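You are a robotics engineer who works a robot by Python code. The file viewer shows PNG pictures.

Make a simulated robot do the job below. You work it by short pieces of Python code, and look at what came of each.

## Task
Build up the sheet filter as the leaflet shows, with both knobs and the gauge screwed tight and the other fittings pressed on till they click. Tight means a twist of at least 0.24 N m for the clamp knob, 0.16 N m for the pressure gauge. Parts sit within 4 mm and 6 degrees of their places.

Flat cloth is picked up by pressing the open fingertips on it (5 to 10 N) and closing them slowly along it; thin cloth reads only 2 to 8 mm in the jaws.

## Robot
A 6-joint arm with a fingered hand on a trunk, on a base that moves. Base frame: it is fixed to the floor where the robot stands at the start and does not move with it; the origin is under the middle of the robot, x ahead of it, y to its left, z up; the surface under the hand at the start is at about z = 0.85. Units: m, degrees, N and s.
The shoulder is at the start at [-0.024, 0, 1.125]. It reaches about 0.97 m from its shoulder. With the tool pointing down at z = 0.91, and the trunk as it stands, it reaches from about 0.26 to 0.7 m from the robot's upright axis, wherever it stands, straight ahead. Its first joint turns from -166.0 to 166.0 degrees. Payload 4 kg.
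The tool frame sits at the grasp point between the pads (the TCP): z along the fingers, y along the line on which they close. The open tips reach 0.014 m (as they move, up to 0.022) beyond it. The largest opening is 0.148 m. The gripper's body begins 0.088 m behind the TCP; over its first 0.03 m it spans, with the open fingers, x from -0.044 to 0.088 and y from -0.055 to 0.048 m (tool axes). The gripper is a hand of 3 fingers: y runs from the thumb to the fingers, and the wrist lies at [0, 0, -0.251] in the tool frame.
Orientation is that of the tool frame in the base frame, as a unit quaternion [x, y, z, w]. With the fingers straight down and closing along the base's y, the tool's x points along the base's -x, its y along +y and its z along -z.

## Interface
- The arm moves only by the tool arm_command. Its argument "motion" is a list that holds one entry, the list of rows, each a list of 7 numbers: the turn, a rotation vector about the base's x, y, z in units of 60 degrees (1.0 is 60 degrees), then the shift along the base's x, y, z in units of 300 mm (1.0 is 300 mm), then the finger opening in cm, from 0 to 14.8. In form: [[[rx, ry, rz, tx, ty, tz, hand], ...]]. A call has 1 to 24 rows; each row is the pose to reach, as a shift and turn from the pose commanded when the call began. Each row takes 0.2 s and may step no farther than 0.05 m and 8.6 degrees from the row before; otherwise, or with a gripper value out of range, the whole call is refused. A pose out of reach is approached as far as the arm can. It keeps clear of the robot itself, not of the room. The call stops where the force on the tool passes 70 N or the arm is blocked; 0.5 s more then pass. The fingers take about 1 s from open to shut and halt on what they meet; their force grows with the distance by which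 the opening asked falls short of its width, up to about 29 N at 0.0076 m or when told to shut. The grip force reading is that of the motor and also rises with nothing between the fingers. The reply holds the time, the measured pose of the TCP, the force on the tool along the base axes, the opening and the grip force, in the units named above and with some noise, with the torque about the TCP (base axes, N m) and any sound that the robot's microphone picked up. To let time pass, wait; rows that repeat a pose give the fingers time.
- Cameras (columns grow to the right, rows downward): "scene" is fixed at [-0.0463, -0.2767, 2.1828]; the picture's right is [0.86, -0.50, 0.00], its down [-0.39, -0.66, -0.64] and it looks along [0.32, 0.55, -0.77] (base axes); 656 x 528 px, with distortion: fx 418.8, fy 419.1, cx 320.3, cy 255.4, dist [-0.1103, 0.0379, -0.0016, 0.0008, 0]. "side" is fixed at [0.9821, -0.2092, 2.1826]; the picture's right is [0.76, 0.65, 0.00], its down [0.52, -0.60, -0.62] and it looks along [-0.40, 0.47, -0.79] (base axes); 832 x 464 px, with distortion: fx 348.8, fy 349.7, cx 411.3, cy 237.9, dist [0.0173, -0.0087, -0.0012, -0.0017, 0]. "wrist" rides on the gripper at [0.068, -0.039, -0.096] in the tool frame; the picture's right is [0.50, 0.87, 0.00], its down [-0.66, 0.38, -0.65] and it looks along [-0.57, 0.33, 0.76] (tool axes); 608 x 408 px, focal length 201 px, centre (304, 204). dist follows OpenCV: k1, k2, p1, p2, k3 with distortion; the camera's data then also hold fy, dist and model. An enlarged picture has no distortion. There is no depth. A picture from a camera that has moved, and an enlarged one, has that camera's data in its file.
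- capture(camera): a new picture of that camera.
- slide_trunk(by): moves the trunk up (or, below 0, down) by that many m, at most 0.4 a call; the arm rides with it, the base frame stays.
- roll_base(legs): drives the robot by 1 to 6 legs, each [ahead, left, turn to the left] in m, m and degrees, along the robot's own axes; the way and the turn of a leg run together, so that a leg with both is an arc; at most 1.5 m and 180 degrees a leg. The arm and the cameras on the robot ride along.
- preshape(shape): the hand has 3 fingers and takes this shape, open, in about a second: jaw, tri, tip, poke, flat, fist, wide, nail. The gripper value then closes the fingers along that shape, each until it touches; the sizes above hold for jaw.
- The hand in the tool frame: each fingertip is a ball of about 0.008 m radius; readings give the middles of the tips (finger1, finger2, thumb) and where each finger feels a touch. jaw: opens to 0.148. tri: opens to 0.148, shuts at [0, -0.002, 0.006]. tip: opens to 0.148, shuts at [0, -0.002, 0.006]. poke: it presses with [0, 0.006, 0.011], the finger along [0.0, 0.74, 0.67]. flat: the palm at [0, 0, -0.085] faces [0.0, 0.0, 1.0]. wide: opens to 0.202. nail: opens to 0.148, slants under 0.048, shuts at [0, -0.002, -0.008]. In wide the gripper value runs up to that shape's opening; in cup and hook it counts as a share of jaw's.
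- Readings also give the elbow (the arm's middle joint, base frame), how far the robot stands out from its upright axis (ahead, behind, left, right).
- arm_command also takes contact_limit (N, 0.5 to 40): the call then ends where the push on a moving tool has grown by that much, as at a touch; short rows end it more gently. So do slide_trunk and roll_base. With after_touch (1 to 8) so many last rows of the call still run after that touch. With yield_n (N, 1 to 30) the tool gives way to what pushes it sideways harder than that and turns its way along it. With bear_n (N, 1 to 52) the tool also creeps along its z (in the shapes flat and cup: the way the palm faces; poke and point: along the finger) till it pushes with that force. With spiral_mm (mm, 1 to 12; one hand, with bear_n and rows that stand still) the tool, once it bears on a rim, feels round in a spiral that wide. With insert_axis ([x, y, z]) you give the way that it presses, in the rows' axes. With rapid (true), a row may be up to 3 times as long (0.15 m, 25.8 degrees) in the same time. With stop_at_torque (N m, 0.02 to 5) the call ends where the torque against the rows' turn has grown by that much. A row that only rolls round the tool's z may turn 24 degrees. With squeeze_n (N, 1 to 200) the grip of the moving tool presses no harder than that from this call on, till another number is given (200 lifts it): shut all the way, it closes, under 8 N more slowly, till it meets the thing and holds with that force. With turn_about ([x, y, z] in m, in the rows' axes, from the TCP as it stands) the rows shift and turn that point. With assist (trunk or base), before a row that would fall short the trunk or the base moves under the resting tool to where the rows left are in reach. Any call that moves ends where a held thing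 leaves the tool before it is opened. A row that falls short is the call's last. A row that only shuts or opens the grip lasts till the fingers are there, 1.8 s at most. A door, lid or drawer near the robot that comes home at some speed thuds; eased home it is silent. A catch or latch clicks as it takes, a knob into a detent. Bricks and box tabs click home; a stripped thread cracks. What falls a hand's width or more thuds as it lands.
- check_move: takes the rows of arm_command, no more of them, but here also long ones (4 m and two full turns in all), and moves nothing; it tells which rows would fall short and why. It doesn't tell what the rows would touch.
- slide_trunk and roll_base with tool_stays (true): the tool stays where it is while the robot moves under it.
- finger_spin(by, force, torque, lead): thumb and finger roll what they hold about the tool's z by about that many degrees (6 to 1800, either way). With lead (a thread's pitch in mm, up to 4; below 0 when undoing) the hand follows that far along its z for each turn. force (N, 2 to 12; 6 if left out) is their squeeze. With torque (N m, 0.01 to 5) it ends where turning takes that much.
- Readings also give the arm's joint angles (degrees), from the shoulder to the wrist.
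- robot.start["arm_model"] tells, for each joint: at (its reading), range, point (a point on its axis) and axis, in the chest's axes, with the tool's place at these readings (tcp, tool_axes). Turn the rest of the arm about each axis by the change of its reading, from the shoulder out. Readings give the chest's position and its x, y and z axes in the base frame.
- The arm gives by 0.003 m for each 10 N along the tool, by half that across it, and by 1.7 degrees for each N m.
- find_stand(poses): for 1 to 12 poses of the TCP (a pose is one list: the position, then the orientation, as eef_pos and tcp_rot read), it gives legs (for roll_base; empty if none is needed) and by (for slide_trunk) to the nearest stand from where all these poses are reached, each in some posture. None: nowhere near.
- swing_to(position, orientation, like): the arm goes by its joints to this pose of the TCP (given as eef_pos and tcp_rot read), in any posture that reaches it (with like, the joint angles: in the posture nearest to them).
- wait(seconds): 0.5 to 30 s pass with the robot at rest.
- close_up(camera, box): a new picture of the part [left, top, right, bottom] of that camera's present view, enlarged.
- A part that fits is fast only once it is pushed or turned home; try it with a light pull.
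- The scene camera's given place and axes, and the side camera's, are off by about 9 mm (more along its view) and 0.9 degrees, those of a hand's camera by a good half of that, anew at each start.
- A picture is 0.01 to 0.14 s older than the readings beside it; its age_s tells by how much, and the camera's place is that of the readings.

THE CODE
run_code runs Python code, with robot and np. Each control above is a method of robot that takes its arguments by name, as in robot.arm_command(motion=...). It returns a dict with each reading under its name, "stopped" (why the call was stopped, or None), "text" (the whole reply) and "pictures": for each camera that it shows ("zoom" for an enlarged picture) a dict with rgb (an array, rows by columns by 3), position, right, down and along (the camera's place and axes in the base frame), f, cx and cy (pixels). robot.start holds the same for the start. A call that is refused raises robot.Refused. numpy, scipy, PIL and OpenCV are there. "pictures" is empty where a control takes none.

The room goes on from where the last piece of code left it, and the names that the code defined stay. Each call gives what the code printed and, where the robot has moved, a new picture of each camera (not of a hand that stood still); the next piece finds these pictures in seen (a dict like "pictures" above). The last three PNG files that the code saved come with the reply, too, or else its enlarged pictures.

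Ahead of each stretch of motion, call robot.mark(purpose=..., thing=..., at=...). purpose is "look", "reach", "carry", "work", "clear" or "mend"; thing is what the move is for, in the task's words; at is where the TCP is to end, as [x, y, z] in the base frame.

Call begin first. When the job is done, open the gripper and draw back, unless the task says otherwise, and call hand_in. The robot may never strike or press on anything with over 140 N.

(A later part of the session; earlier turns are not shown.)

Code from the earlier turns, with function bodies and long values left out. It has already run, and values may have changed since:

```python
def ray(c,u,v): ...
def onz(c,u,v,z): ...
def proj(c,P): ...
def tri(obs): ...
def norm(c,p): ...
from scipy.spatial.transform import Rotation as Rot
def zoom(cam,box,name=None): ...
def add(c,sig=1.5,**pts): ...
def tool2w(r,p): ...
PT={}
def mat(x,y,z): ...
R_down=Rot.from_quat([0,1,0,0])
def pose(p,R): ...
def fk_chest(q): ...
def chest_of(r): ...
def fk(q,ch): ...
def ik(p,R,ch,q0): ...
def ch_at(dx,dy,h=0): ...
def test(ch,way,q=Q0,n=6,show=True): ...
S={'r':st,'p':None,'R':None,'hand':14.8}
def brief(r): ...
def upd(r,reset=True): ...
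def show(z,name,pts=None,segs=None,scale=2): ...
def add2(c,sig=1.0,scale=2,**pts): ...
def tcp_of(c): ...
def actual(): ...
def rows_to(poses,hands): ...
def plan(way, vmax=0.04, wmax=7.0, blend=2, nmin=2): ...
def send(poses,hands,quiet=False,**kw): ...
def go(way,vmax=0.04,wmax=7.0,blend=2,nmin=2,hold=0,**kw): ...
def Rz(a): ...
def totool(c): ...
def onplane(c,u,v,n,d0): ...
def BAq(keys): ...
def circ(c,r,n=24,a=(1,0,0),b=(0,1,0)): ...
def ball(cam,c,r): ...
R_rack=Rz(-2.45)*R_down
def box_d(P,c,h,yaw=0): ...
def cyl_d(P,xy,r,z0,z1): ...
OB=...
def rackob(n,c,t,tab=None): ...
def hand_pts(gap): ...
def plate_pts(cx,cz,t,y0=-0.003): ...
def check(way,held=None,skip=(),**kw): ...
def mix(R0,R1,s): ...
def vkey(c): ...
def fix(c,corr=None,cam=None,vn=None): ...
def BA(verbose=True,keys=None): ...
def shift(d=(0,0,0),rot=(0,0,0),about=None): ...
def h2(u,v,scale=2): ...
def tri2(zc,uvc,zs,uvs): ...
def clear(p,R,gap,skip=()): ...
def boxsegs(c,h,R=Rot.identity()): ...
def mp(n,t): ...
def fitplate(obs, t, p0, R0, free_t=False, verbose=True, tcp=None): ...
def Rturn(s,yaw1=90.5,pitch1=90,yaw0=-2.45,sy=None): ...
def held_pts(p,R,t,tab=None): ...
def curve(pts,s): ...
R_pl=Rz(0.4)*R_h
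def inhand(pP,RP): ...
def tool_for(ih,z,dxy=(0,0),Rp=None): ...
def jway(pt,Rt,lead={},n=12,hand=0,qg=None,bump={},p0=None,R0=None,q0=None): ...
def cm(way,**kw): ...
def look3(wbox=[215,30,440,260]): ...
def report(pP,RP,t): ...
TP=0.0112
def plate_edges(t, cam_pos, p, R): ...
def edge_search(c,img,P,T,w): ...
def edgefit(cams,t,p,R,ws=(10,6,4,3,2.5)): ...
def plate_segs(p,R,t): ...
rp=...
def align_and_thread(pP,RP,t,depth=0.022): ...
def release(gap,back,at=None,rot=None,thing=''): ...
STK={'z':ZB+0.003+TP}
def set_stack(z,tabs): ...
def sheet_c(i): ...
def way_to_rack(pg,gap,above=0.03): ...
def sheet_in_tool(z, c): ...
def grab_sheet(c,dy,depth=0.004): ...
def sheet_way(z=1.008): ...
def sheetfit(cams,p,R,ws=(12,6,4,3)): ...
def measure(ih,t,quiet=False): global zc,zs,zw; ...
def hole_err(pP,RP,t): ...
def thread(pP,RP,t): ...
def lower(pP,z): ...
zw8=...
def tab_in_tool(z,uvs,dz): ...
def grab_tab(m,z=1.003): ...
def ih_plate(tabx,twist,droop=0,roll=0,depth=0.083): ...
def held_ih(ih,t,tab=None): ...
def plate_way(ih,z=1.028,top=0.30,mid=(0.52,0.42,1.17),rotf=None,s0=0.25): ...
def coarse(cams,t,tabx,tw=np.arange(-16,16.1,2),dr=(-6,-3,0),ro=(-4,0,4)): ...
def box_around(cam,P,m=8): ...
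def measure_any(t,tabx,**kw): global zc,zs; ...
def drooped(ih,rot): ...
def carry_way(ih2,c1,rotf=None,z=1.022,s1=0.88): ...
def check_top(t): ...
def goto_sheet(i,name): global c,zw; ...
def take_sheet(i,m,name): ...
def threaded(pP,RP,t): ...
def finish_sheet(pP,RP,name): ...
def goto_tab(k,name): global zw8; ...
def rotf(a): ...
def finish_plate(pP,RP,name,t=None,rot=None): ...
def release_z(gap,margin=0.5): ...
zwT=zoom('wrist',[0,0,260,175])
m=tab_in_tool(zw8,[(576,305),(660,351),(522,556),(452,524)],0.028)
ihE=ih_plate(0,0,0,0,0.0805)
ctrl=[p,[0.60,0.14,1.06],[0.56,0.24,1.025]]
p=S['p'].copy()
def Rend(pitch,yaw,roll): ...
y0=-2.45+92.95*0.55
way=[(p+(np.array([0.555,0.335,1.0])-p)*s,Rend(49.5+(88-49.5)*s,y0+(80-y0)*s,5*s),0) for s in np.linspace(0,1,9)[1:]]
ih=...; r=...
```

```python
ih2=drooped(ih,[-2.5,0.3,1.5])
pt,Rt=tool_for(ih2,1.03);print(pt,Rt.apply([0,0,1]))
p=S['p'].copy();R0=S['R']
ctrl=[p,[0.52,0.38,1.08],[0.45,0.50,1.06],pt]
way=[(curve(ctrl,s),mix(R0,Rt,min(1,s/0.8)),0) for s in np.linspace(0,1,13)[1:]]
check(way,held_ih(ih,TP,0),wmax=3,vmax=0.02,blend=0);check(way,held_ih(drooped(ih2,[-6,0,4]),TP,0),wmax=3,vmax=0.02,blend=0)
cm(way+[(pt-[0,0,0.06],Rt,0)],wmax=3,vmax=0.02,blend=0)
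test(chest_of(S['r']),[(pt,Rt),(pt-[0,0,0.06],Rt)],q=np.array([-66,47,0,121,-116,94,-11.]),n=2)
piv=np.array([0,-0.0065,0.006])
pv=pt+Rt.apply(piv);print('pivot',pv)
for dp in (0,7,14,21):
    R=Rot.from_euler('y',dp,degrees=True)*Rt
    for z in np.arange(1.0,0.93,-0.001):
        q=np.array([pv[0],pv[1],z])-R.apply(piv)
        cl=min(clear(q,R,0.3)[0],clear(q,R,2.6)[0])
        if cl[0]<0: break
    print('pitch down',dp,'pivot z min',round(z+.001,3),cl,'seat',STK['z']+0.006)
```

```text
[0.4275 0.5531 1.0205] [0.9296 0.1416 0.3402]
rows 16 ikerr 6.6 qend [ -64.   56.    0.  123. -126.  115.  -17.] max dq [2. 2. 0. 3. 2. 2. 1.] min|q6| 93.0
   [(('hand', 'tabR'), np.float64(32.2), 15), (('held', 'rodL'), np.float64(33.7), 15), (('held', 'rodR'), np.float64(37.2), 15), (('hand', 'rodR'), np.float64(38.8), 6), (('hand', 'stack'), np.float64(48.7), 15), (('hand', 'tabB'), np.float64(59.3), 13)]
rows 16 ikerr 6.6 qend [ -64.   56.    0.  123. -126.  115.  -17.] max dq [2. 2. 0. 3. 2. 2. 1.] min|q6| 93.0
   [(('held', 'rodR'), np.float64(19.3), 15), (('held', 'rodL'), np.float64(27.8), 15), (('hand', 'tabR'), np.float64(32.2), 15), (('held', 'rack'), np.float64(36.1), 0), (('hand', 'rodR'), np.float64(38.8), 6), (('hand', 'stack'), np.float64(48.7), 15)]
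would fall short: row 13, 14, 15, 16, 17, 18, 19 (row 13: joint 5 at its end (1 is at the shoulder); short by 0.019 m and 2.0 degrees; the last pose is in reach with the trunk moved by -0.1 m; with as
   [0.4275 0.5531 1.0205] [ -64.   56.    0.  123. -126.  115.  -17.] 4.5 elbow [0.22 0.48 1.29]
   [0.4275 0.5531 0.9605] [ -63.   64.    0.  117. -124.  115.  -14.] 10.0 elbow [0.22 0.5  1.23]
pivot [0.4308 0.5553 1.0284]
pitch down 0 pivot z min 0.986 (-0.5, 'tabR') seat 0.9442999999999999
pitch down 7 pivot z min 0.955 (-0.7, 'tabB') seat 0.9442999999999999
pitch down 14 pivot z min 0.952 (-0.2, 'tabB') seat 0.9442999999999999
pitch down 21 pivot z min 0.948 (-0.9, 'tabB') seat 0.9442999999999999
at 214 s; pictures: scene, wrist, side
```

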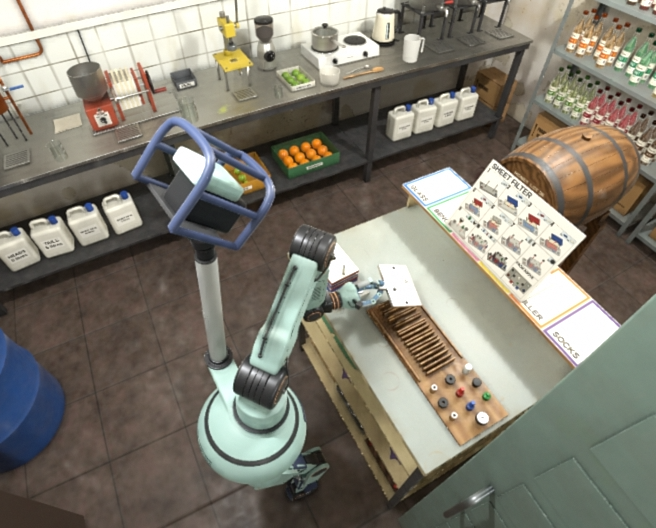

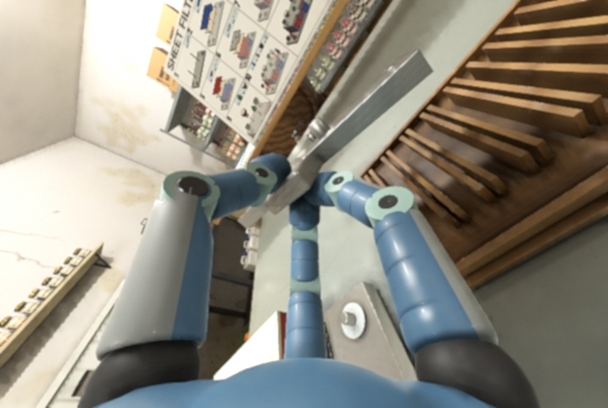

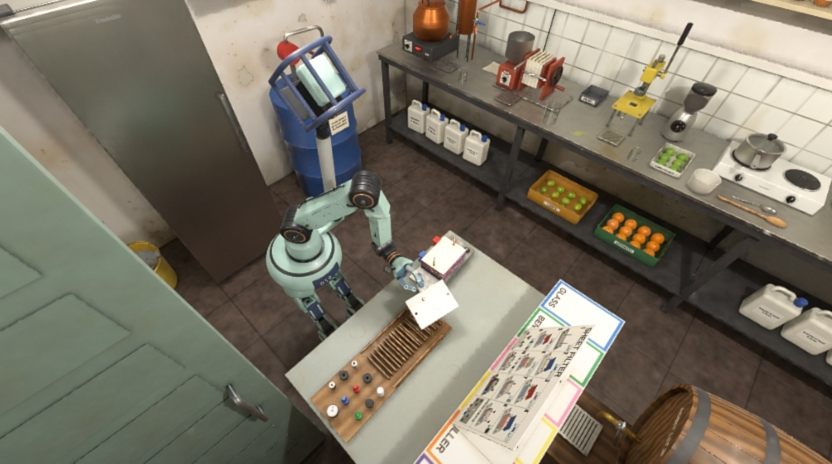

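```python
pt,Rt=tool_for(ih2,1.032,Rp=Rot.from_euler('y',6,degrees=True)*R_pl)
ctrl=[p,[0.52,0.38,1.08],[0.45,0.50,1.07],pt]
way=[(curve(ctrl,s),mix(R0,Rt,min(1,s/0.8)),0) for s in np.linspace(0,1,13)[1:]]
check(way,held_ih(drooped(ih2,[-6,0,4]),TP,0),wmax=3,vmax=0.02,blend=0)
if cm(way,wmax=3,vmax=0.02,blend=0):
    r=go(way,wmax=3,vmax=0.02,blend=0)
    pP,RP,ih=measure_any(TP,0,tw=np.arange(1,11,2),dr=(-33,-30,-27,-24,-21,-18),ro=(9,12,15,18));report(pP,RP,TP)
```

```text
rows 16 ikerr 0.0 qend [ -65.   51.    0.  126. -125.  110.  -18.] max dq [2. 2. 0. 2. 2. 2. 1.] min|q6| 93.0
   [(('held', 'rodR'), np.float64(20.2), 15), (('held', 'rodL'), np.float64(28.8), 15), (('held', 'rack'), np.float64(36.0), 0), (('hand', 'rodR'), np.float64(43.1), 6), (('hand', 'tabR'), np.float64(46.5), 15), (('hand', 'stack'), np.float64(61.3), 15)]
every row is in reach
t: 217.6 | eef_pos: [0.4273, 0.5548, 1.0309] | tcp_rot: [0.509, -0.342, 0.586, -0.53] | wrist_force: [0.8, -1.5, -3.4] | torque: [-0.13, 0.15, -0.1] | finger_gap: 0.0142 | gripper_force: 29.1 | fingertips: [[-0.0088, 0.0066, -0.0019], [-0.0155, 0.0012, 0.0034], [0.0005, -0.0165, 0.006]] | touch: [-, -, [-0.0029, -0.0113, 0.0036]] | joint angles: [-65.4, 51.0, 0.0, 125.4, -124.4, 109.8, -18.4] | joints allow a turn about the tool's z of: [190.0, -150.0] | robot x, y, heading: [0.071, 0.1769, 0.1]
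  actual [0.4263 0.5534 1.0317] err mm [-0.6  0.2  1.1] deg [-0.25 -0.39 -0.19] stopped: None
coarse 4.45972398544576 (np.int64(1), -30, 9, 0.082)
edgefit n 50 inl 0.56 centre [0.5043 0.564  1.0192]
in hand [-6.5 29.2 73. ] [-29.3   2.3   5.2]
   hRb minus rod mm [ 1.   6.8 32.3]
   hLb minus rod mm [-4.6  5.3 12.1]
   tilt deg [-8.47 14.27  1.22]
at 218 s; pictures: scene, wrist, side, b.png, c.png
```

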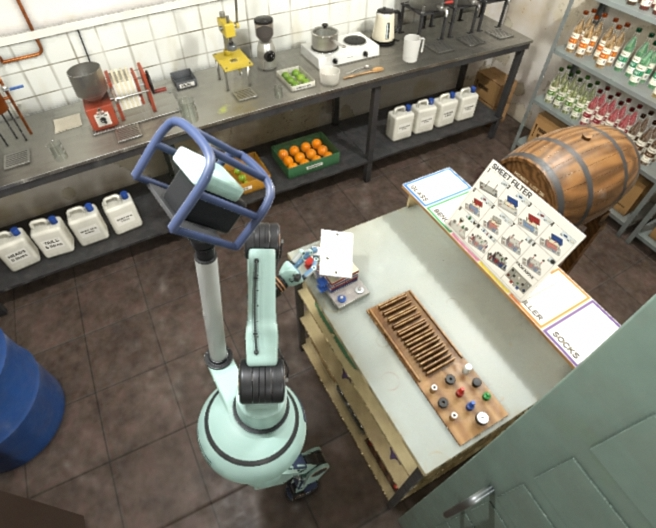

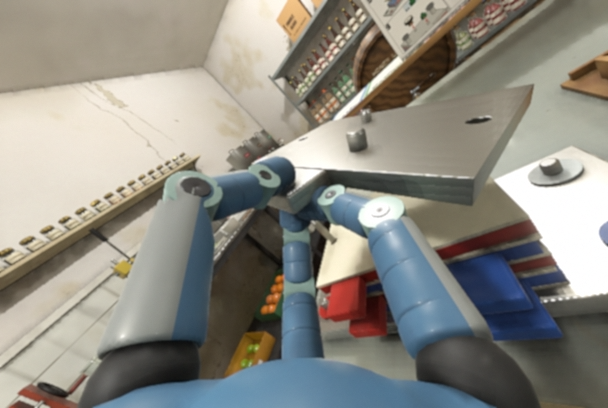

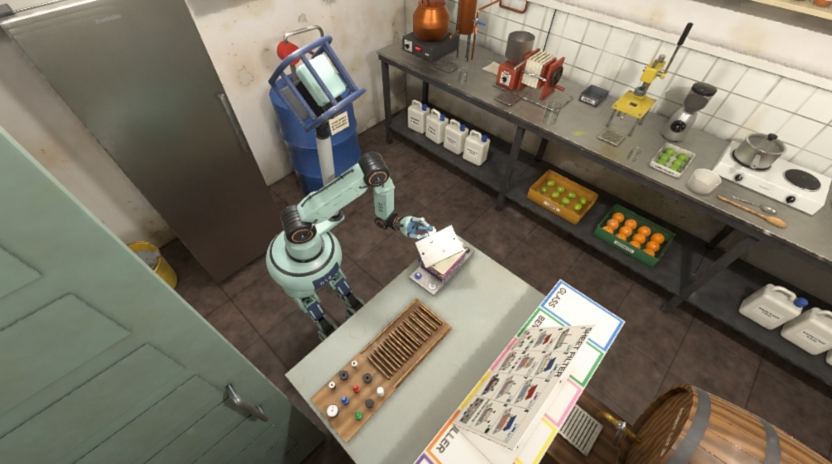

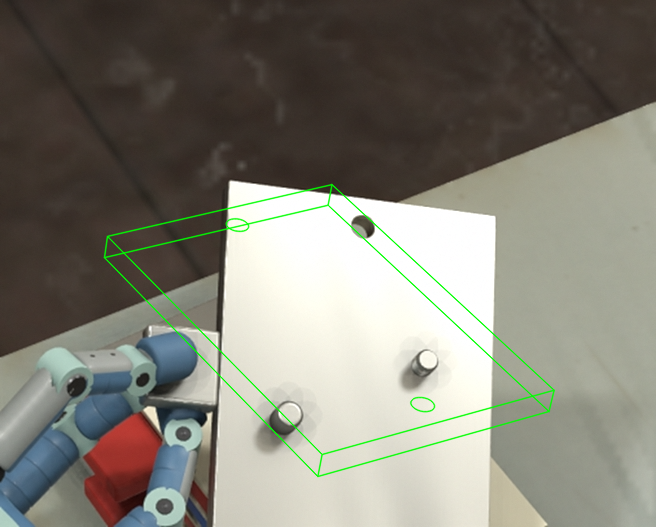

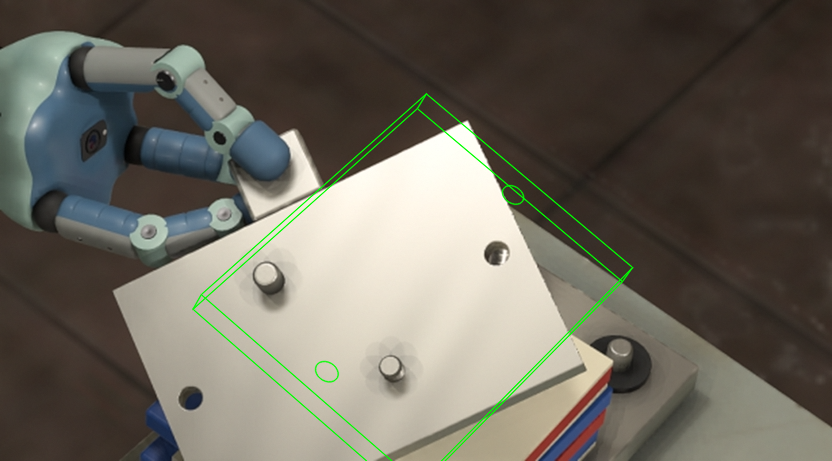

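```python
zc=zoom('scene',[295,218,375,300]);show(zc,'b.png',rp)
zs=zoom('side',[400,212,485,285]);show(zs,'c.png',rp)
zw=zoom('wrist',[240,60,560,280]);show(zw,'a.png',rp)
```

```text
at 218 s; pictures: b.png, c.png, a.png
```

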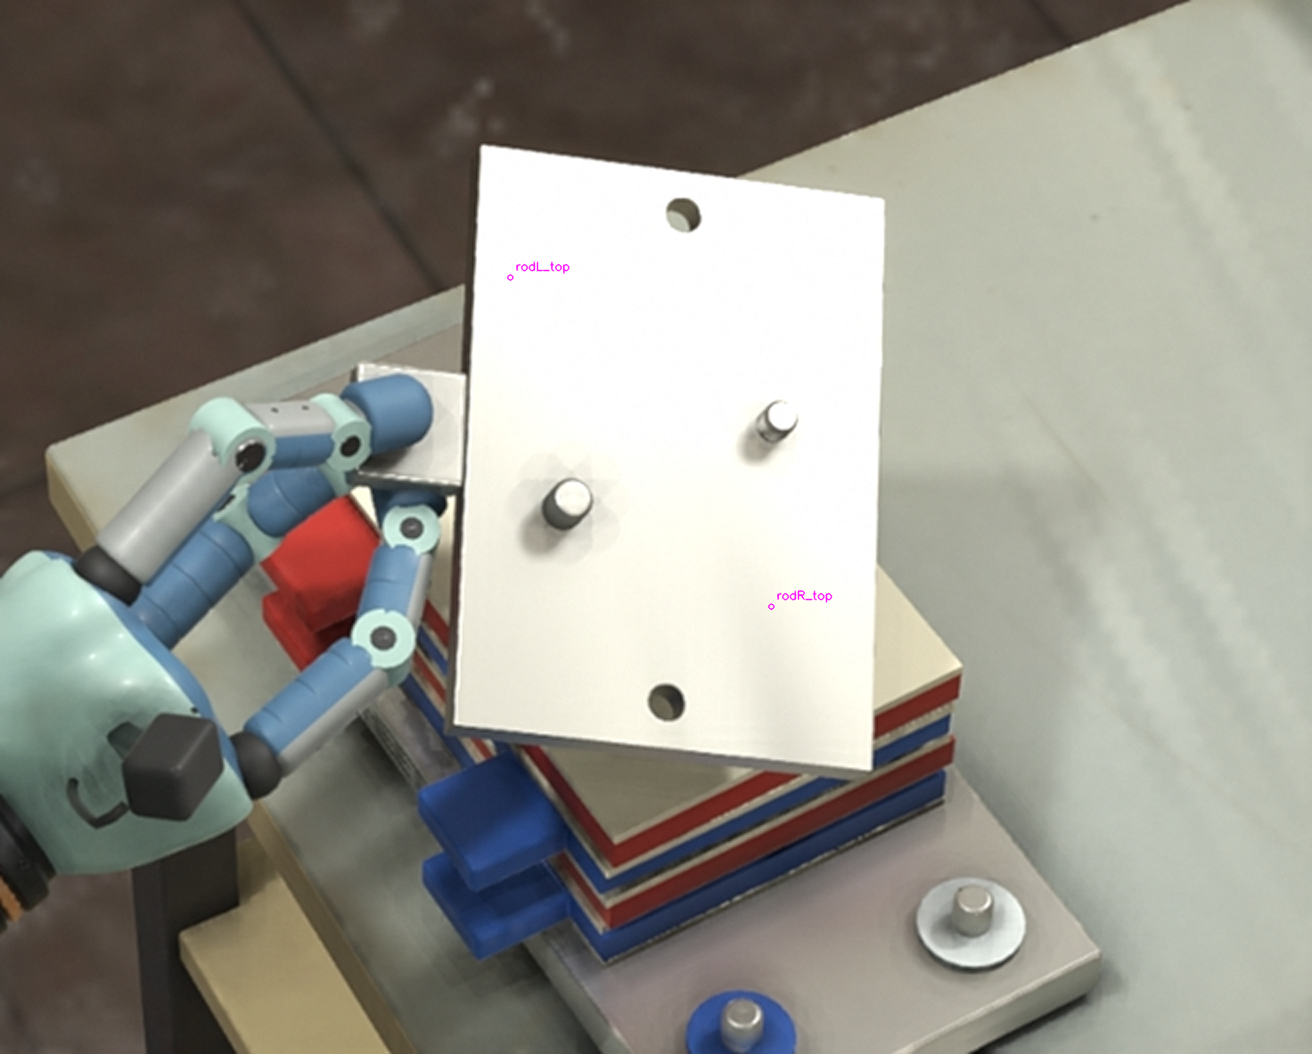

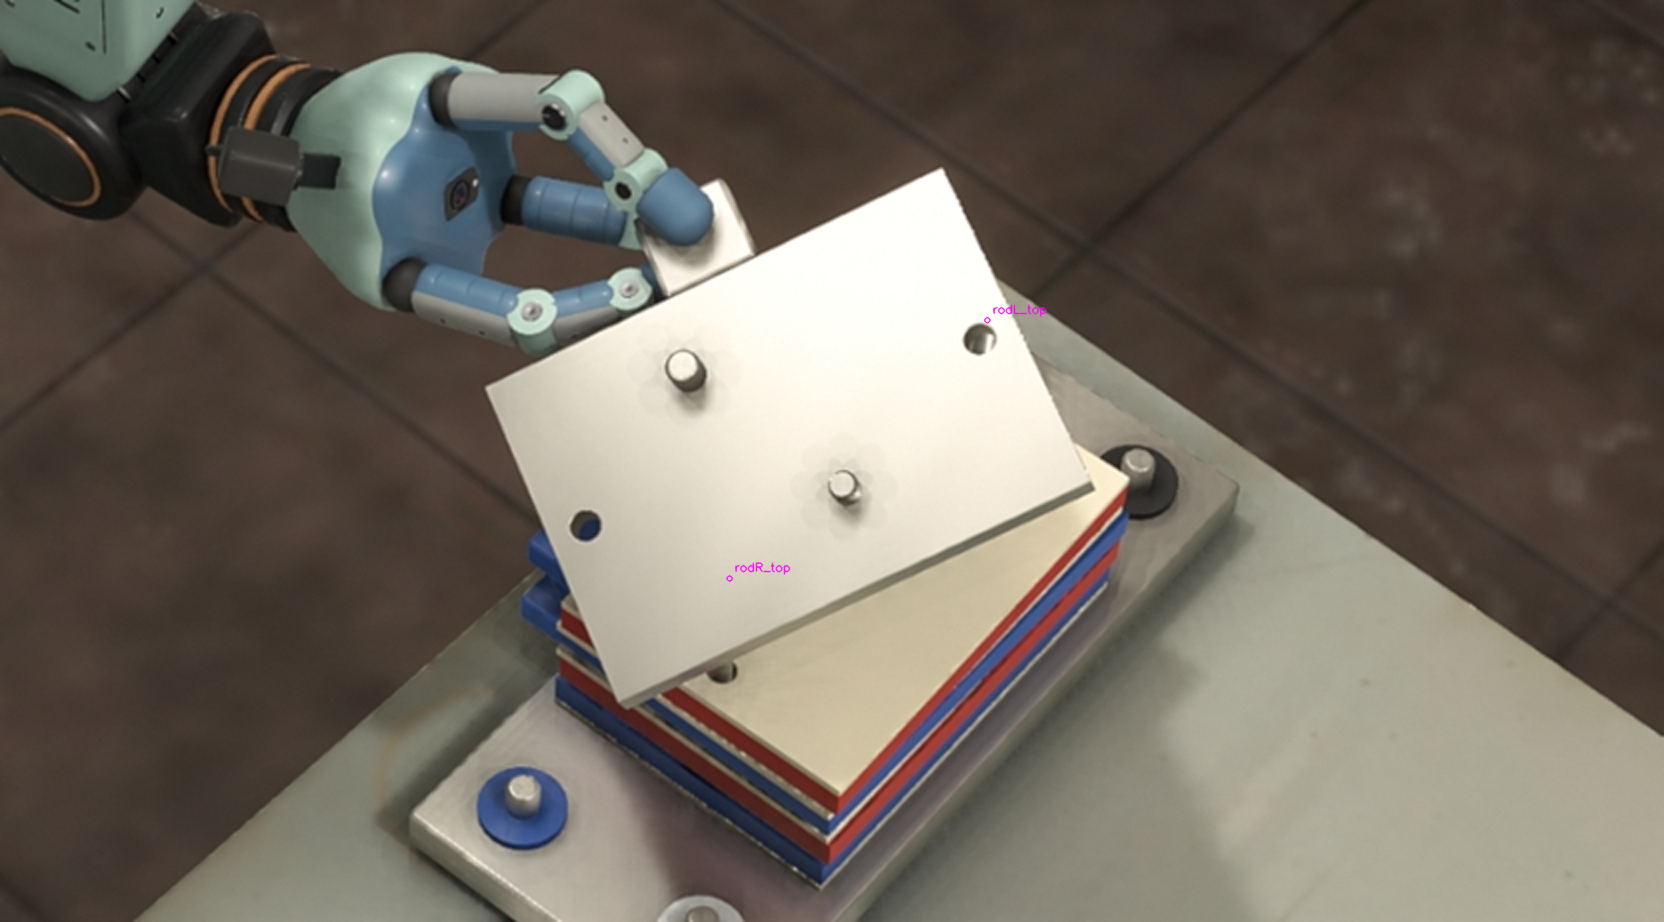

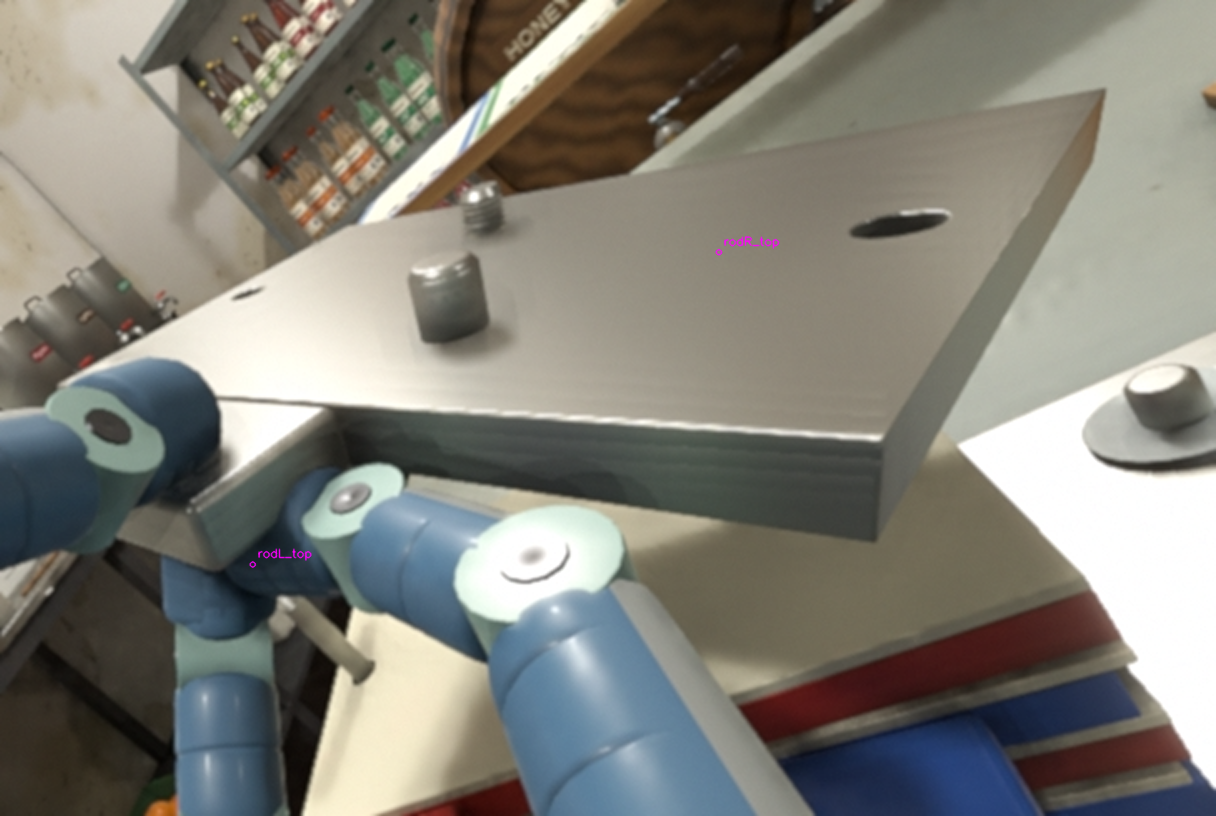

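```python
TE=0.0115
pP,RP=fitplate([(zc,dict(FLt=(481,144),BLt=(884,198),BRt=(871,769),FRt=(453,724),hLt=(683,215),hRt=(666,702))),
(zs,dict(FLt=(942,168),BLt=(1091,482),BRt=(623,703),FRt=(486,388),hLt=(980,339),hRt=(586,525))),
(zw,dict(FRt=(882,440),FRb=(877,542),BRt=(1105,88),hRt=(900,223),hLt=(247,293)))],TE,np.array([0.5,0.53,1.01]),Rz(-25)*R_pl,True)
print('tilt',(RP*R_pl.inv()).as_rotvec(degrees=True),'normal',RP.apply([0,-1,0]))
for k in rp: print(k,'in plate mm',(RP.inv().apply(PT[k]-pP)*1e3).round(1))
for i,t in enumerate(S['r']['fingertips']): print('tip',i,(RP.inv().apply(S['p']+S['R'].apply(t)-pP)*1e3).round(1))
for n in('FRb','FLb','BRb','BLb'): print(n,pP+RP.apply(mp(n,TE)))
def onplate(z,uv,h): 
    n=RP.apply([0,-1,0]);P=onplane(fix(z),*h2(*uv),n,n@pP+TE/2+h);return RP.inv().apply(P-pP)
g,e=tri2(zc,(574,495),zs,(684,365));print('green stud',RP.inv().apply(g-pP),e)
g,e=tri2(zc,(783,416),zs,(842,484));print('gauge stud',RP.inv().apply(g-pP),e)
```

```text
centre [0.4953 0.5256 1.0195] t 0.011367439448875995 rms 0.55 max 1.7 slack [-0.7  0.  -0.4]
 in tool mm [30.  34.1 59. ] rot deg [-24.59  38.34  34.16]
tilt [ 25.137    8.362  -29.6904] normal [ 0.0253 -0.4406  0.8973]
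rodL_top in plate mm [-74.9  70.4 -31.1]
rodR_top in plate mm [36.7  7.  33.2]
tip 0 [  6.9  14.8 -75.5]
tip 1 [ -2.9  14.  -77.7]
tip 2 [ -1.2  -9.9 -78.4]
FRb [0.401  0.4884 0.9975]
FLb [0.486  0.6207 1.06  ]
BRb [0.5042 0.4357 0.9687]
BLb [0.5892 0.568  1.0312]
green stud [ 0.0195 -0.0184 -0.0317] [np.float64(5.217804397100055e-05), np.float64(5.217804397115091e-05)]
gauge stud [-0.0115 -0.0164  0.0281] [np.float64(4.245665586317718e-05), np.float64(4.245665586288783e-05)]
at 218 s; pictures: none, as the robot has not moved
```

```python
RR_=PT['rodR_top'];RL_=PT['rodL_top']
def decomp(RP):
    n=RP.apply([0,-1,0]);ax=np.cross([0,0,1],n);tv=ax/max(np.linalg.norm(ax),1e-9)*np.arccos(n[2])
    yaw=(Rot.from_rotvec(tv).inv()*RP*R_pl.inv()).as_rotvec(degrees=True)[2]
    return np.degrees(tv[:2]),yaw
def compose(tv,yaw): return Rot.from_rotvec(np.radians([tv[0],tv[1],0]))*Rz(yaw)*R_pl
def status(pP,RP):
    tv,yaw=decomp(RP);ih=inhand(pP,RP)
    print('tilt',tv.round(1),'yaw',round(yaw,1),'| R',(RP.inv().apply(RR_-pP)*1e3).round(1),'L',(RP.inv().apply(RL_-pP)*1e3).round(1),'| in hand',(ih[0]*1e3).round(1),ih[1].as_rotvec(degrees=True).round(1))
    print('  tips',[(RP.inv().apply(S['p']+S['R'].apply(t)-pP)*1e3).round(1).tolist() for t in S['r']['fingertips']])
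def plate_on_R(cx,cz,tv,yaw,gap=0.0):
    R=compose(tv,yaw);off=TE/2+0.003*np.sin(np.radians(np.linalg.norm(tv)))+gap
    return RR_-R.apply([cx,off,cz]),R
def rigid_way(pP,RP,tgt,n=6,gap=0.0):
    ih=inhand(pP,RP);tv0,y0=decomp(RP);c0=RP.inv().apply(RR_-pP);g0=c0[1]-TE/2-0.003*np.sin(np.radians(np.linalg.norm(tv0)))
    a=np.array([c0[0],c0[2],*tv0,y0,g0]);b=np.array([*tgt,g0+gap]);way=[]
    for s in np.linspace(0,1,n+1)[1:]:
        v=a+(b-a)*s;p,R=plate_on_R(v[0],v[1],v[2:4],v[4],v[5]);Rt=R*ih[1].inv();way.append((p-Rt.apply(ih[0]),Rt,0))
    return way,ih
def track(ih,ws=(16,12,8,5,3,2.5),sc=1):
    global zc,zs
    zc=zoom('scene',[295,218,375,300]);zs=zoom('side',[400,212,485,285])
    pP,RP=edgefit([zc,zs],TE,S['p']+S['R'].apply(ih[0]),S['R']*ih[1],ws);status(pP,RP)
    sg=plate_segs(pP,RP,TE);show(zc,'b.png',rp,sg,sc);show(zs,'c.png',rp,sg,sc)
    return pP,RP
status(pP,RP)
tv,yaw=decomp(RP)
way,ih=rigid_way(pP,RP,[0.038,0.033,tv[0]*0.55,tv[1]*0.55,yaw])
check(way,wmax=2,vmax=0.006,blend=0)
if cm(way,wmax=2,vmax=0.006,blend=0):
    robot.mark(purpose='mend',thing='end plate',at=[float(a) for a in way[-1][0]])
    r=go(way,wmax=2,vmax=0.006,blend=0,hold=2)
    pP,RP=track(ih)
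```

```text
tilt [26.1  1.5] yaw -30.2 | R [36.7  7.  33.2] L [-74.9  70.4 -31.1] | in hand [30.  34.1 59. ] [-24.6  38.3  34.2]
  tips [[6.9, 14.8, -75.5], [-2.9, 14.0, -77.7], [-1.2, -9.9, -78.4]]
rows 8 ikerr 0.0 qend [ -65.   52.    0.  126. -128.  109.  -29.] max dq [0. 0. 0. 0. 0. 0. 2.] min|q6| 109.0
   [(('hand', 'tabR'), np.float64(27.0), 7), (('hand', 'stack'), np.float64(45.4), 7), (('hand', 'tabB'), np.float64(66.8), 7), (('hand', 'rodR'), np.float64(82.9), 7), (('hand', 'rodL'), np.float64(83.9), 7), (('hand', 'base'), np.float64(90.4), 7)]
every row is in reach
t: 220.0 | eef_pos: [0.4276, 0.5614, 1.0158] | tcp_rot: [0.558, -0.277, 0.622, -0.475] | wrist_force: [0.3, -1.1, -2.6] | mean force: [-0.14, -0.88, -2.44] | torque: [-0.12, 0.1, -0.05] | finger_gap: 0.0142 | gripper_force: 29.0 | fingertips: [[-0.0088, 0.0066, -0.0019], [-0.0155, 0.0012, 0.0034], [0.0005, -0.0165, 0.006]] | touch: [-, -, [-0.0033, -0.0125, 0.0044]] | joint angles: [-64.8, 52.7, 0.0, 125.2, -127.3, 109.1, -29.6] | joints allow a turn about the tool's z of: [200.0, -140.0] | robot x, y, heading: [0.071, 0.1769, 0.1]
  actual [0.4256 0.5603 1.0142] err mm [-1.8 -0.4 -0.6] deg [-0.46 -0.44 -0.3 ] stopped: None
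edgefit n 435 inl 0.94 centre [0.4949 0.5302 1.01  ]
tilt [13.5  0.5] yaw -30.7 | R [36.   7.3 33.3] L [-84.   40.9 -38. ] | in hand [31.  34.7 57.8] [-24.2  38.8  33.3]
  tips [[5.7, 13.9, -75.6], [-4.1, 13.0, -77.8], [-2.1, -10.9, -78.2]]
at 220 s; pictures: scene, wrist, side, b.png, c.png
```

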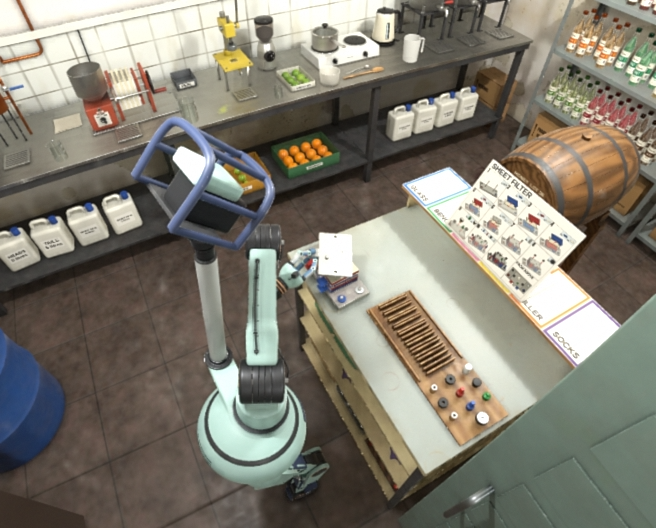

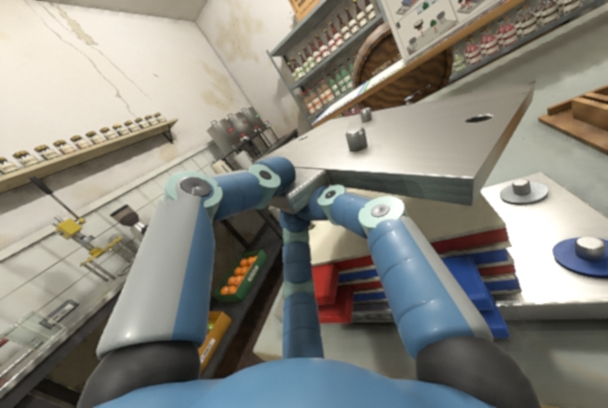

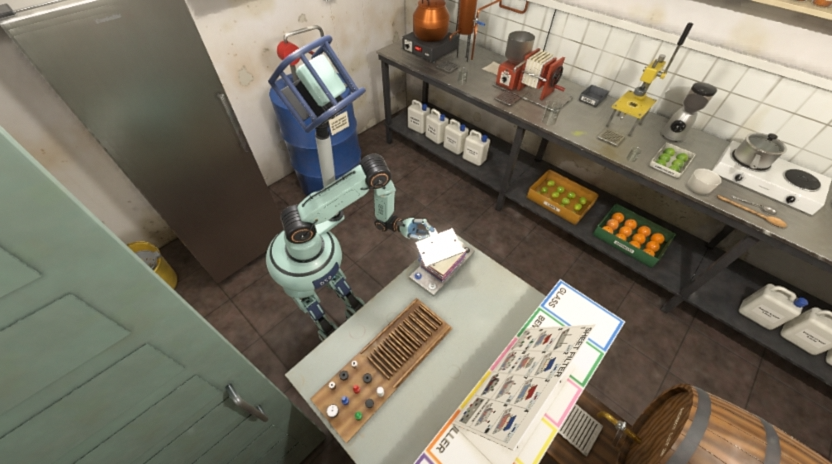

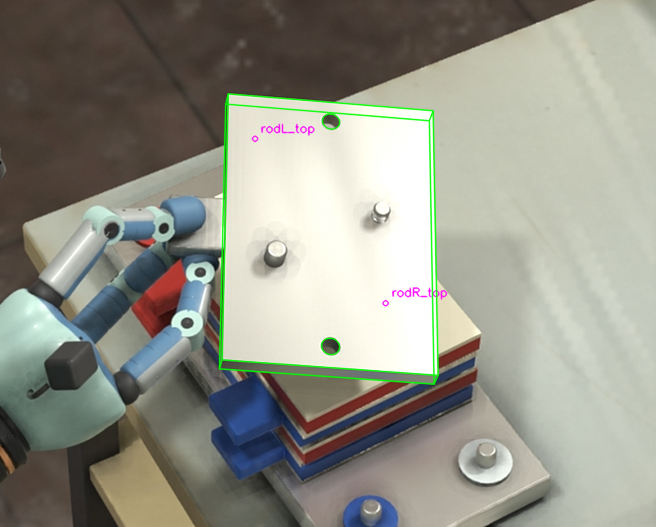

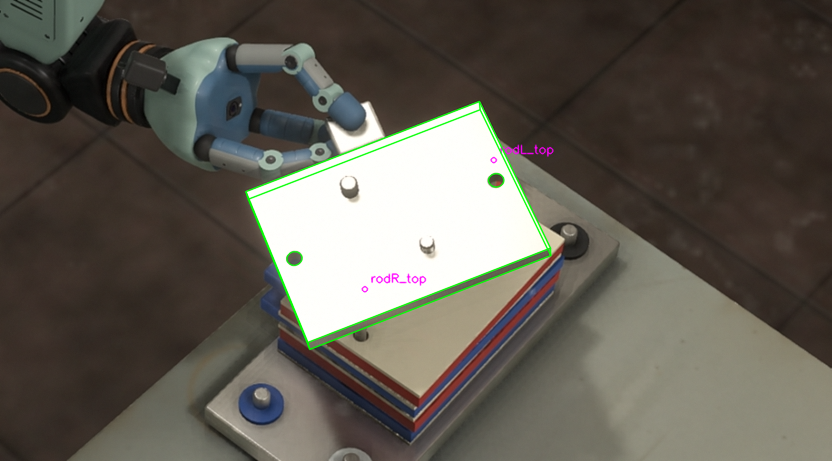

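```python
import inspect
ih=inhand(pP,RP)
pP,RP=track(ih)
```

```text
edgefit n 435 inl 0.94 centre [0.4949 0.5302 1.01  ]
tilt [13.5  0.5] yaw -30.7 | R [36.   7.3 33.3] L [-84.   41.  -37.9] | in hand [31.  34.7 57.8] [-24.2  38.8  33.3]
  tips [[5.7, 13.9, -75.6], [-4.1, 13.0, -77.8], [-2.1, -10.9, -78.2]]
at 220 s; pictures: b.png, c.png
```

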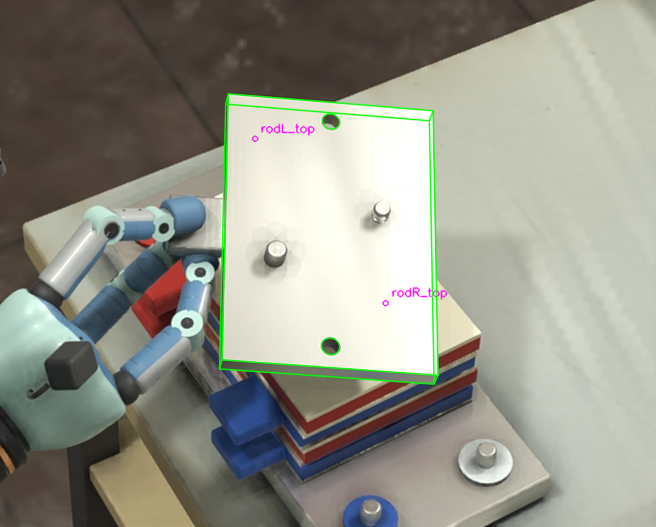

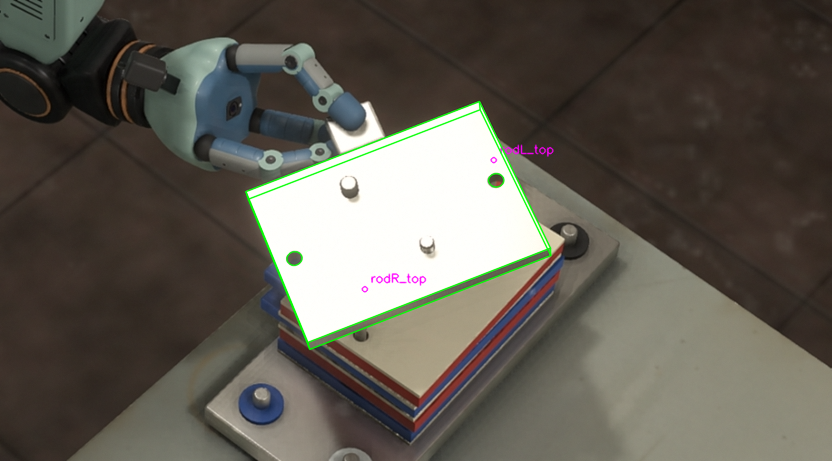

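```python
way,ih=rigid_way(pP,RP,[0.047,0.048,4.0,0.5,-32.0],n=8)
for w in way[::7]: print(w[0],w[1].apply([0,0,1]).round(2))
check(way,skip=())
cm(way,wmax=2,vmax=0.006,blend=0,hold=2) if False else cm(way,wmax=2,vmax=0.006,blend=0)
brief(S['r'])
```

```text
[0.4267 0.5635 1.0136] [0.96 0.19 0.21]
[0.4223 0.5822 1.0029] [0.96 0.2  0.18]
rows 3 ikerr 0.0 qend [ -66.   53.    0.  123. -127.  106.  -40.] max dq [1. 1. 0. 2. 1. 2. 6.] min|q6| 106.0
   [(('hand', 'tabR'), np.float64(18.7), 2), (('hand', 'stack'), np.float64(38.9), 2), (('hand', 'tabB'), np.float64(67.3), 0), (('hand', 'rodL'), np.float64(74.5), 2), (('hand', 'base'), np.float64(79.6), 2), (('hand', 'rodR'), np.float64(84.6), 0)]
every row is in reach
t: 220.0 | eef_pos: [0.4276, 0.5614, 1.0158] | tcp_rot: [0.558, -0.277, 0.622, -0.475] | wrist_force: [0.3, -1.1, -2.6] | mean force: [-0.14, -0.88, -2.44] | torque: [-0.12, 0.1, -0.05] | finger_gap: 0.0142 | gripper_force: 29.0 | fingertips: [[-0.0088, 0.0066, -0.0019], [-0.0155, 0.0012, 0.0034], [0.0005, -0.0165, 0.006]] | touch: [-, -, [-0.0033, -0.0125, 0.0044]] | joint angles: [-64.8, 52.7, 0.0, 125.2, -127.3, 109.1, -29.6] | joints allow a turn about the tool's z of: [200.0, -140.0] | robot x, y, heading: [0.071, 0.1769, 0.1]
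at 220 s; pictures: scene, wrist, side
```

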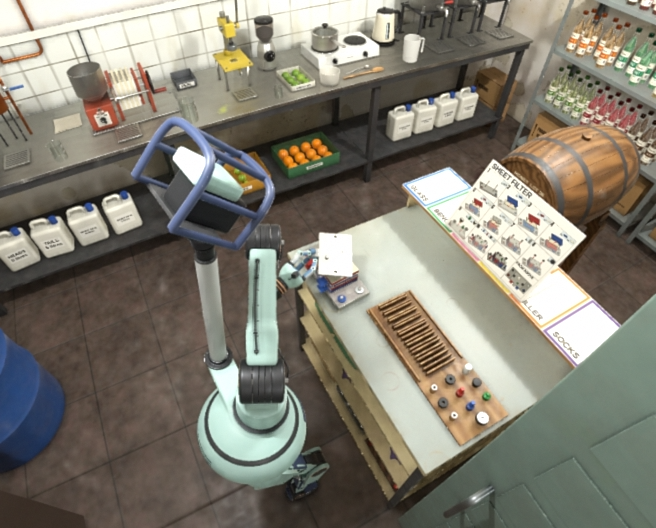

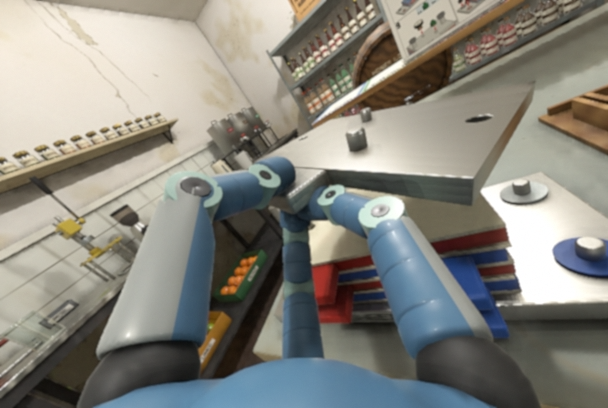

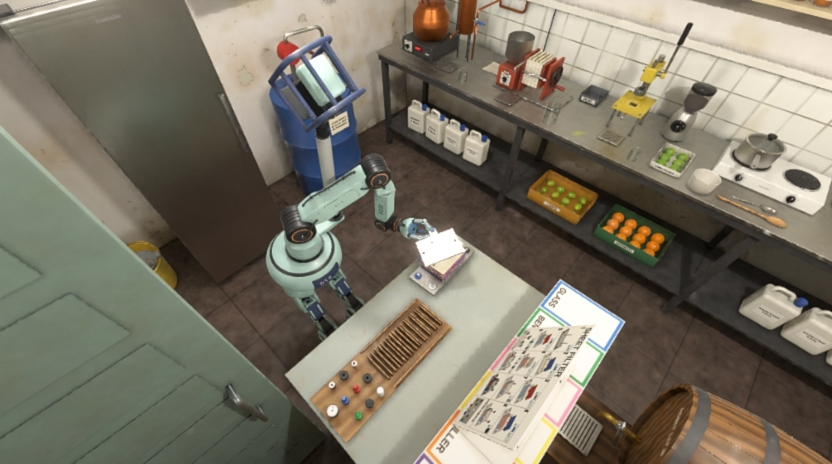

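```python
def rigid_multi(pP,RP,tgts,n=5):
    ih=inhand(pP,RP);tv0,y0=decomp(RP);c0=RP.inv().apply(RR_-pP);g0=c0[1]-TE/2-0.003*np.sin(np.radians(np.linalg.norm(tv0)))
    a=np.array([c0[0],c0[2],*tv0,y0,g0]);way=[]
    for t in tgts:
        b=np.array([*t[:5],g0+(t[5] if len(t)>5 else 0)])
        for s in np.linspace(0,1,n+1)[1:]:
            v=a+(b-a)*s;p,R=plate_on_R(v[0],v[1],v[2:4],v[4],v[5]);Rt=R*ih[1].inv();way.append((p-Rt.apply(ih[0]),Rt,0))
        a=b
    return way,ih
way,ih=rigid_multi(pP,RP,[[0.0365,0.034,6.0,0.5,-30.7],[0.047,0.048,4.0,0.5,-32.0]])
robot.mark(purpose='mend',thing='end plate',at=[float(a) for a in way[-1][0]])
r=go(way,wmax=2,vmax=0.005,blend=0,hold=2)
pP,RP=track(ih)
```

```text
t: 222.4 | eef_pos: [0.4229, 0.5844, 1.0017] | tcp_rot: [0.595, -0.233, 0.644, -0.421] | wrist_force: [0.9, 0.3, -2.7] | mean force: [-0.05, -0.76, -3.24] | torque: [-0.17, 0.13, -0.05] | finger_gap: 0.0141 | gripper_force: 29.0 | fingertips: [[-0.0088, 0.0066, -0.0019], [-0.0155, 0.0012, 0.0034], [0.0005, -0.0165, 0.006]] | touch: [-, -, [-0.0028, -0.0119, 0.0039]] | joint angles: [-66.7, 53.4, 0.0, 122.4, -126.5, 105.5, -40.6] | joints allow a turn about the tool's z of: [210.0, -130.0] | robot x, y, heading: [0.071, 0.1769, 0.1]
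  actual [0.4213 0.5841 1.0021] err mm [-1.   1.9 -0.8] deg [-0.33 -0.07 -0.15] stopped: None
edgefit n 395 inl 0.88 centre [0.4899 0.5502 1.003 ]
tilt [3.9 0.9] yaw -31.9 | R [47.7  6.7 47.5] L [-73.9  16.6 -28.2] | in hand [30.8 34.8 58.6] [-24.6  38.6  33.1]
  tips [[6.2, 14.3, -76.0], [-3.6, 13.3, -78.3], [-1.5, -10.6, -78.7]]
at 222 s; pictures: scene, wrist, side, b.png, c.png
```

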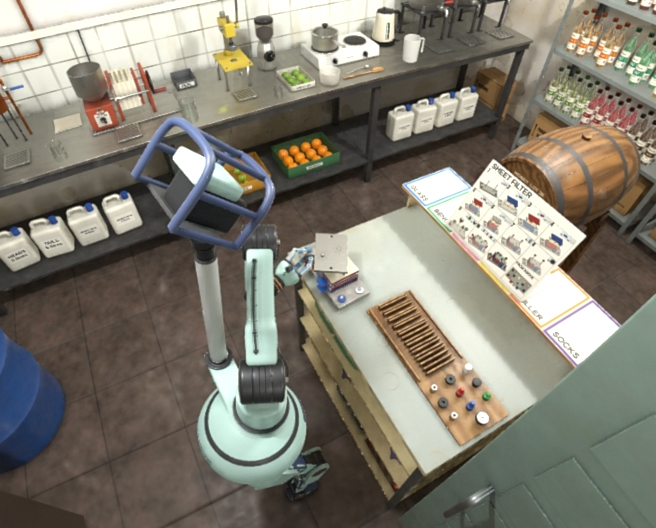

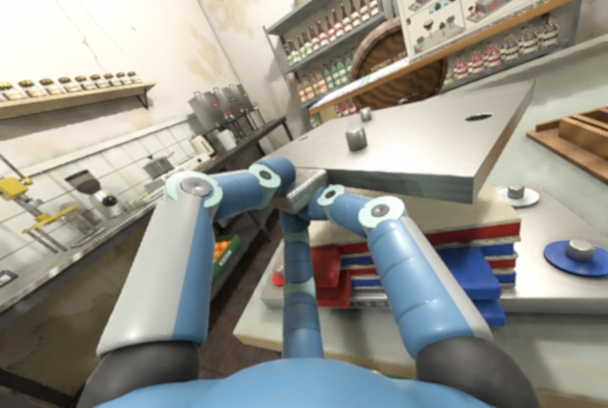

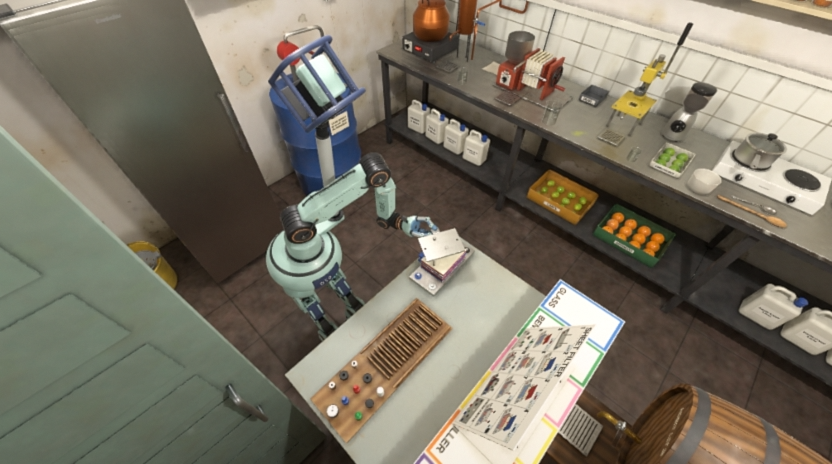

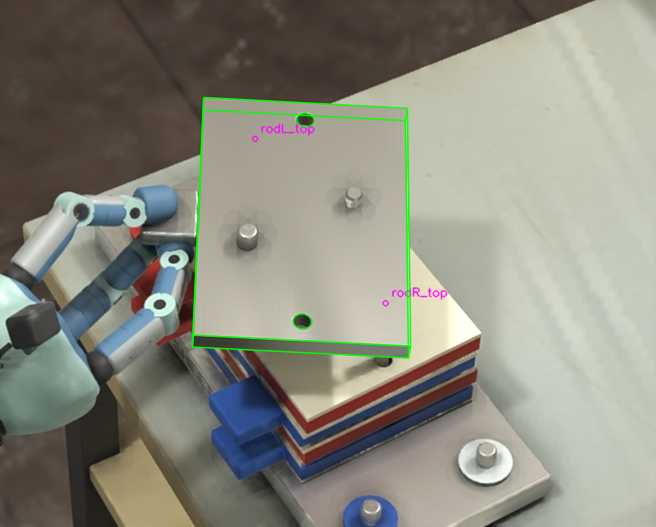

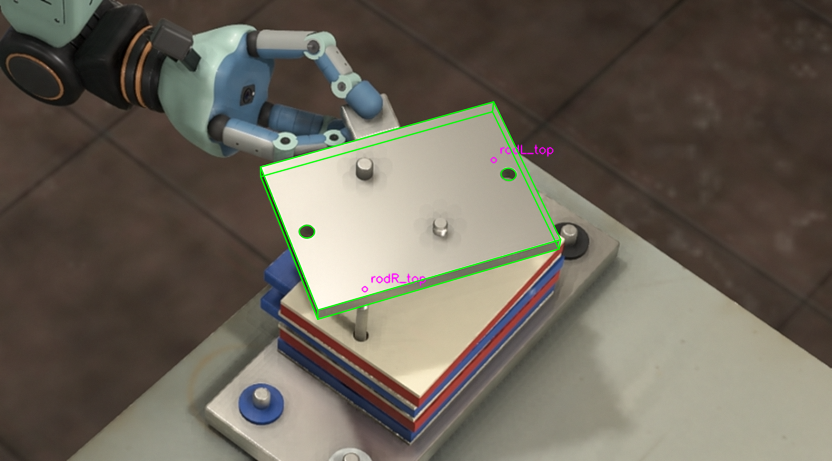

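```python
ih=inhand(pP,RP)
for z in (0.9975,0.985,0.975,0.965,0.955,0.9443):
    p,R=tool_for(ih,z)
    print(z,p,R.apply([0,0,1]).round(2),clear(p,R,0.014,skip=('rodL','rodR')),clear(p,R,0.035,skip=('rodL','rodR')))
print(OB.keys(),STK)
```

```text
0.9975 [0.4306 0.5485 0.9941] [0.7  0.69 0.18] [(20.9, 'tabB'), (28.2, 'stack'), (38.4, 'tabR')] [(20.9, 'tabB'), (28.2, 'stack'), (38.4, 'tabR')]
0.985 [0.4306 0.5485 0.9816] [0.7  0.69 0.18] [(13.9, 'tabB'), (20.3, 'stack'), (33.7, 'tabR')] [(13.9, 'tabB'), (20.3, 'stack'), (33.6, 'tabR')]
0.975 [0.4306 0.5485 0.9716] [0.7  0.69 0.18] [(11.9, 'tabB'), (15.2, 'stack'), (30.2, 'tabR')] [(11.9, 'tabB'), (15.2, 'stack'), (30.2, 'tabR')]
0.965 [0.4306 0.5485 0.9616] [0.7  0.69 0.18] [(10.3, 'stack'), (11.1, 'tabB'), (28.7, 'tabR')] [(10.3, 'stack'), (11.1, 'tabB'), (28.7, 'tabR')]
0.955 [0.4306 0.5485 0.9516] [0.7  0.69 0.18] [(5.0, 'stack'), (11.1, 'tabB'), (27.5, 'tabR')] [(5.0, 'stack'), (11.1, 'tabB'), (27.5, 'tabR')]
0.9443 [0.4306 0.5485 0.9409] [0.7  0.69 0.18] [(-3.4, 'stack'), (11.1, 'tabB'), (24.3, 'table')] [(-3.4, 'stack'), (11.1, 'tabB'), (24.3, 'table')]
dict_keys(['table', 'base', 'rodR', 'rodL', 'stack', 'tabB', 'tabR', 'rack', 'tray']) {'z': 0.9382999999999999}
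at 222 s; pictures: none, as the robot has not moved
```

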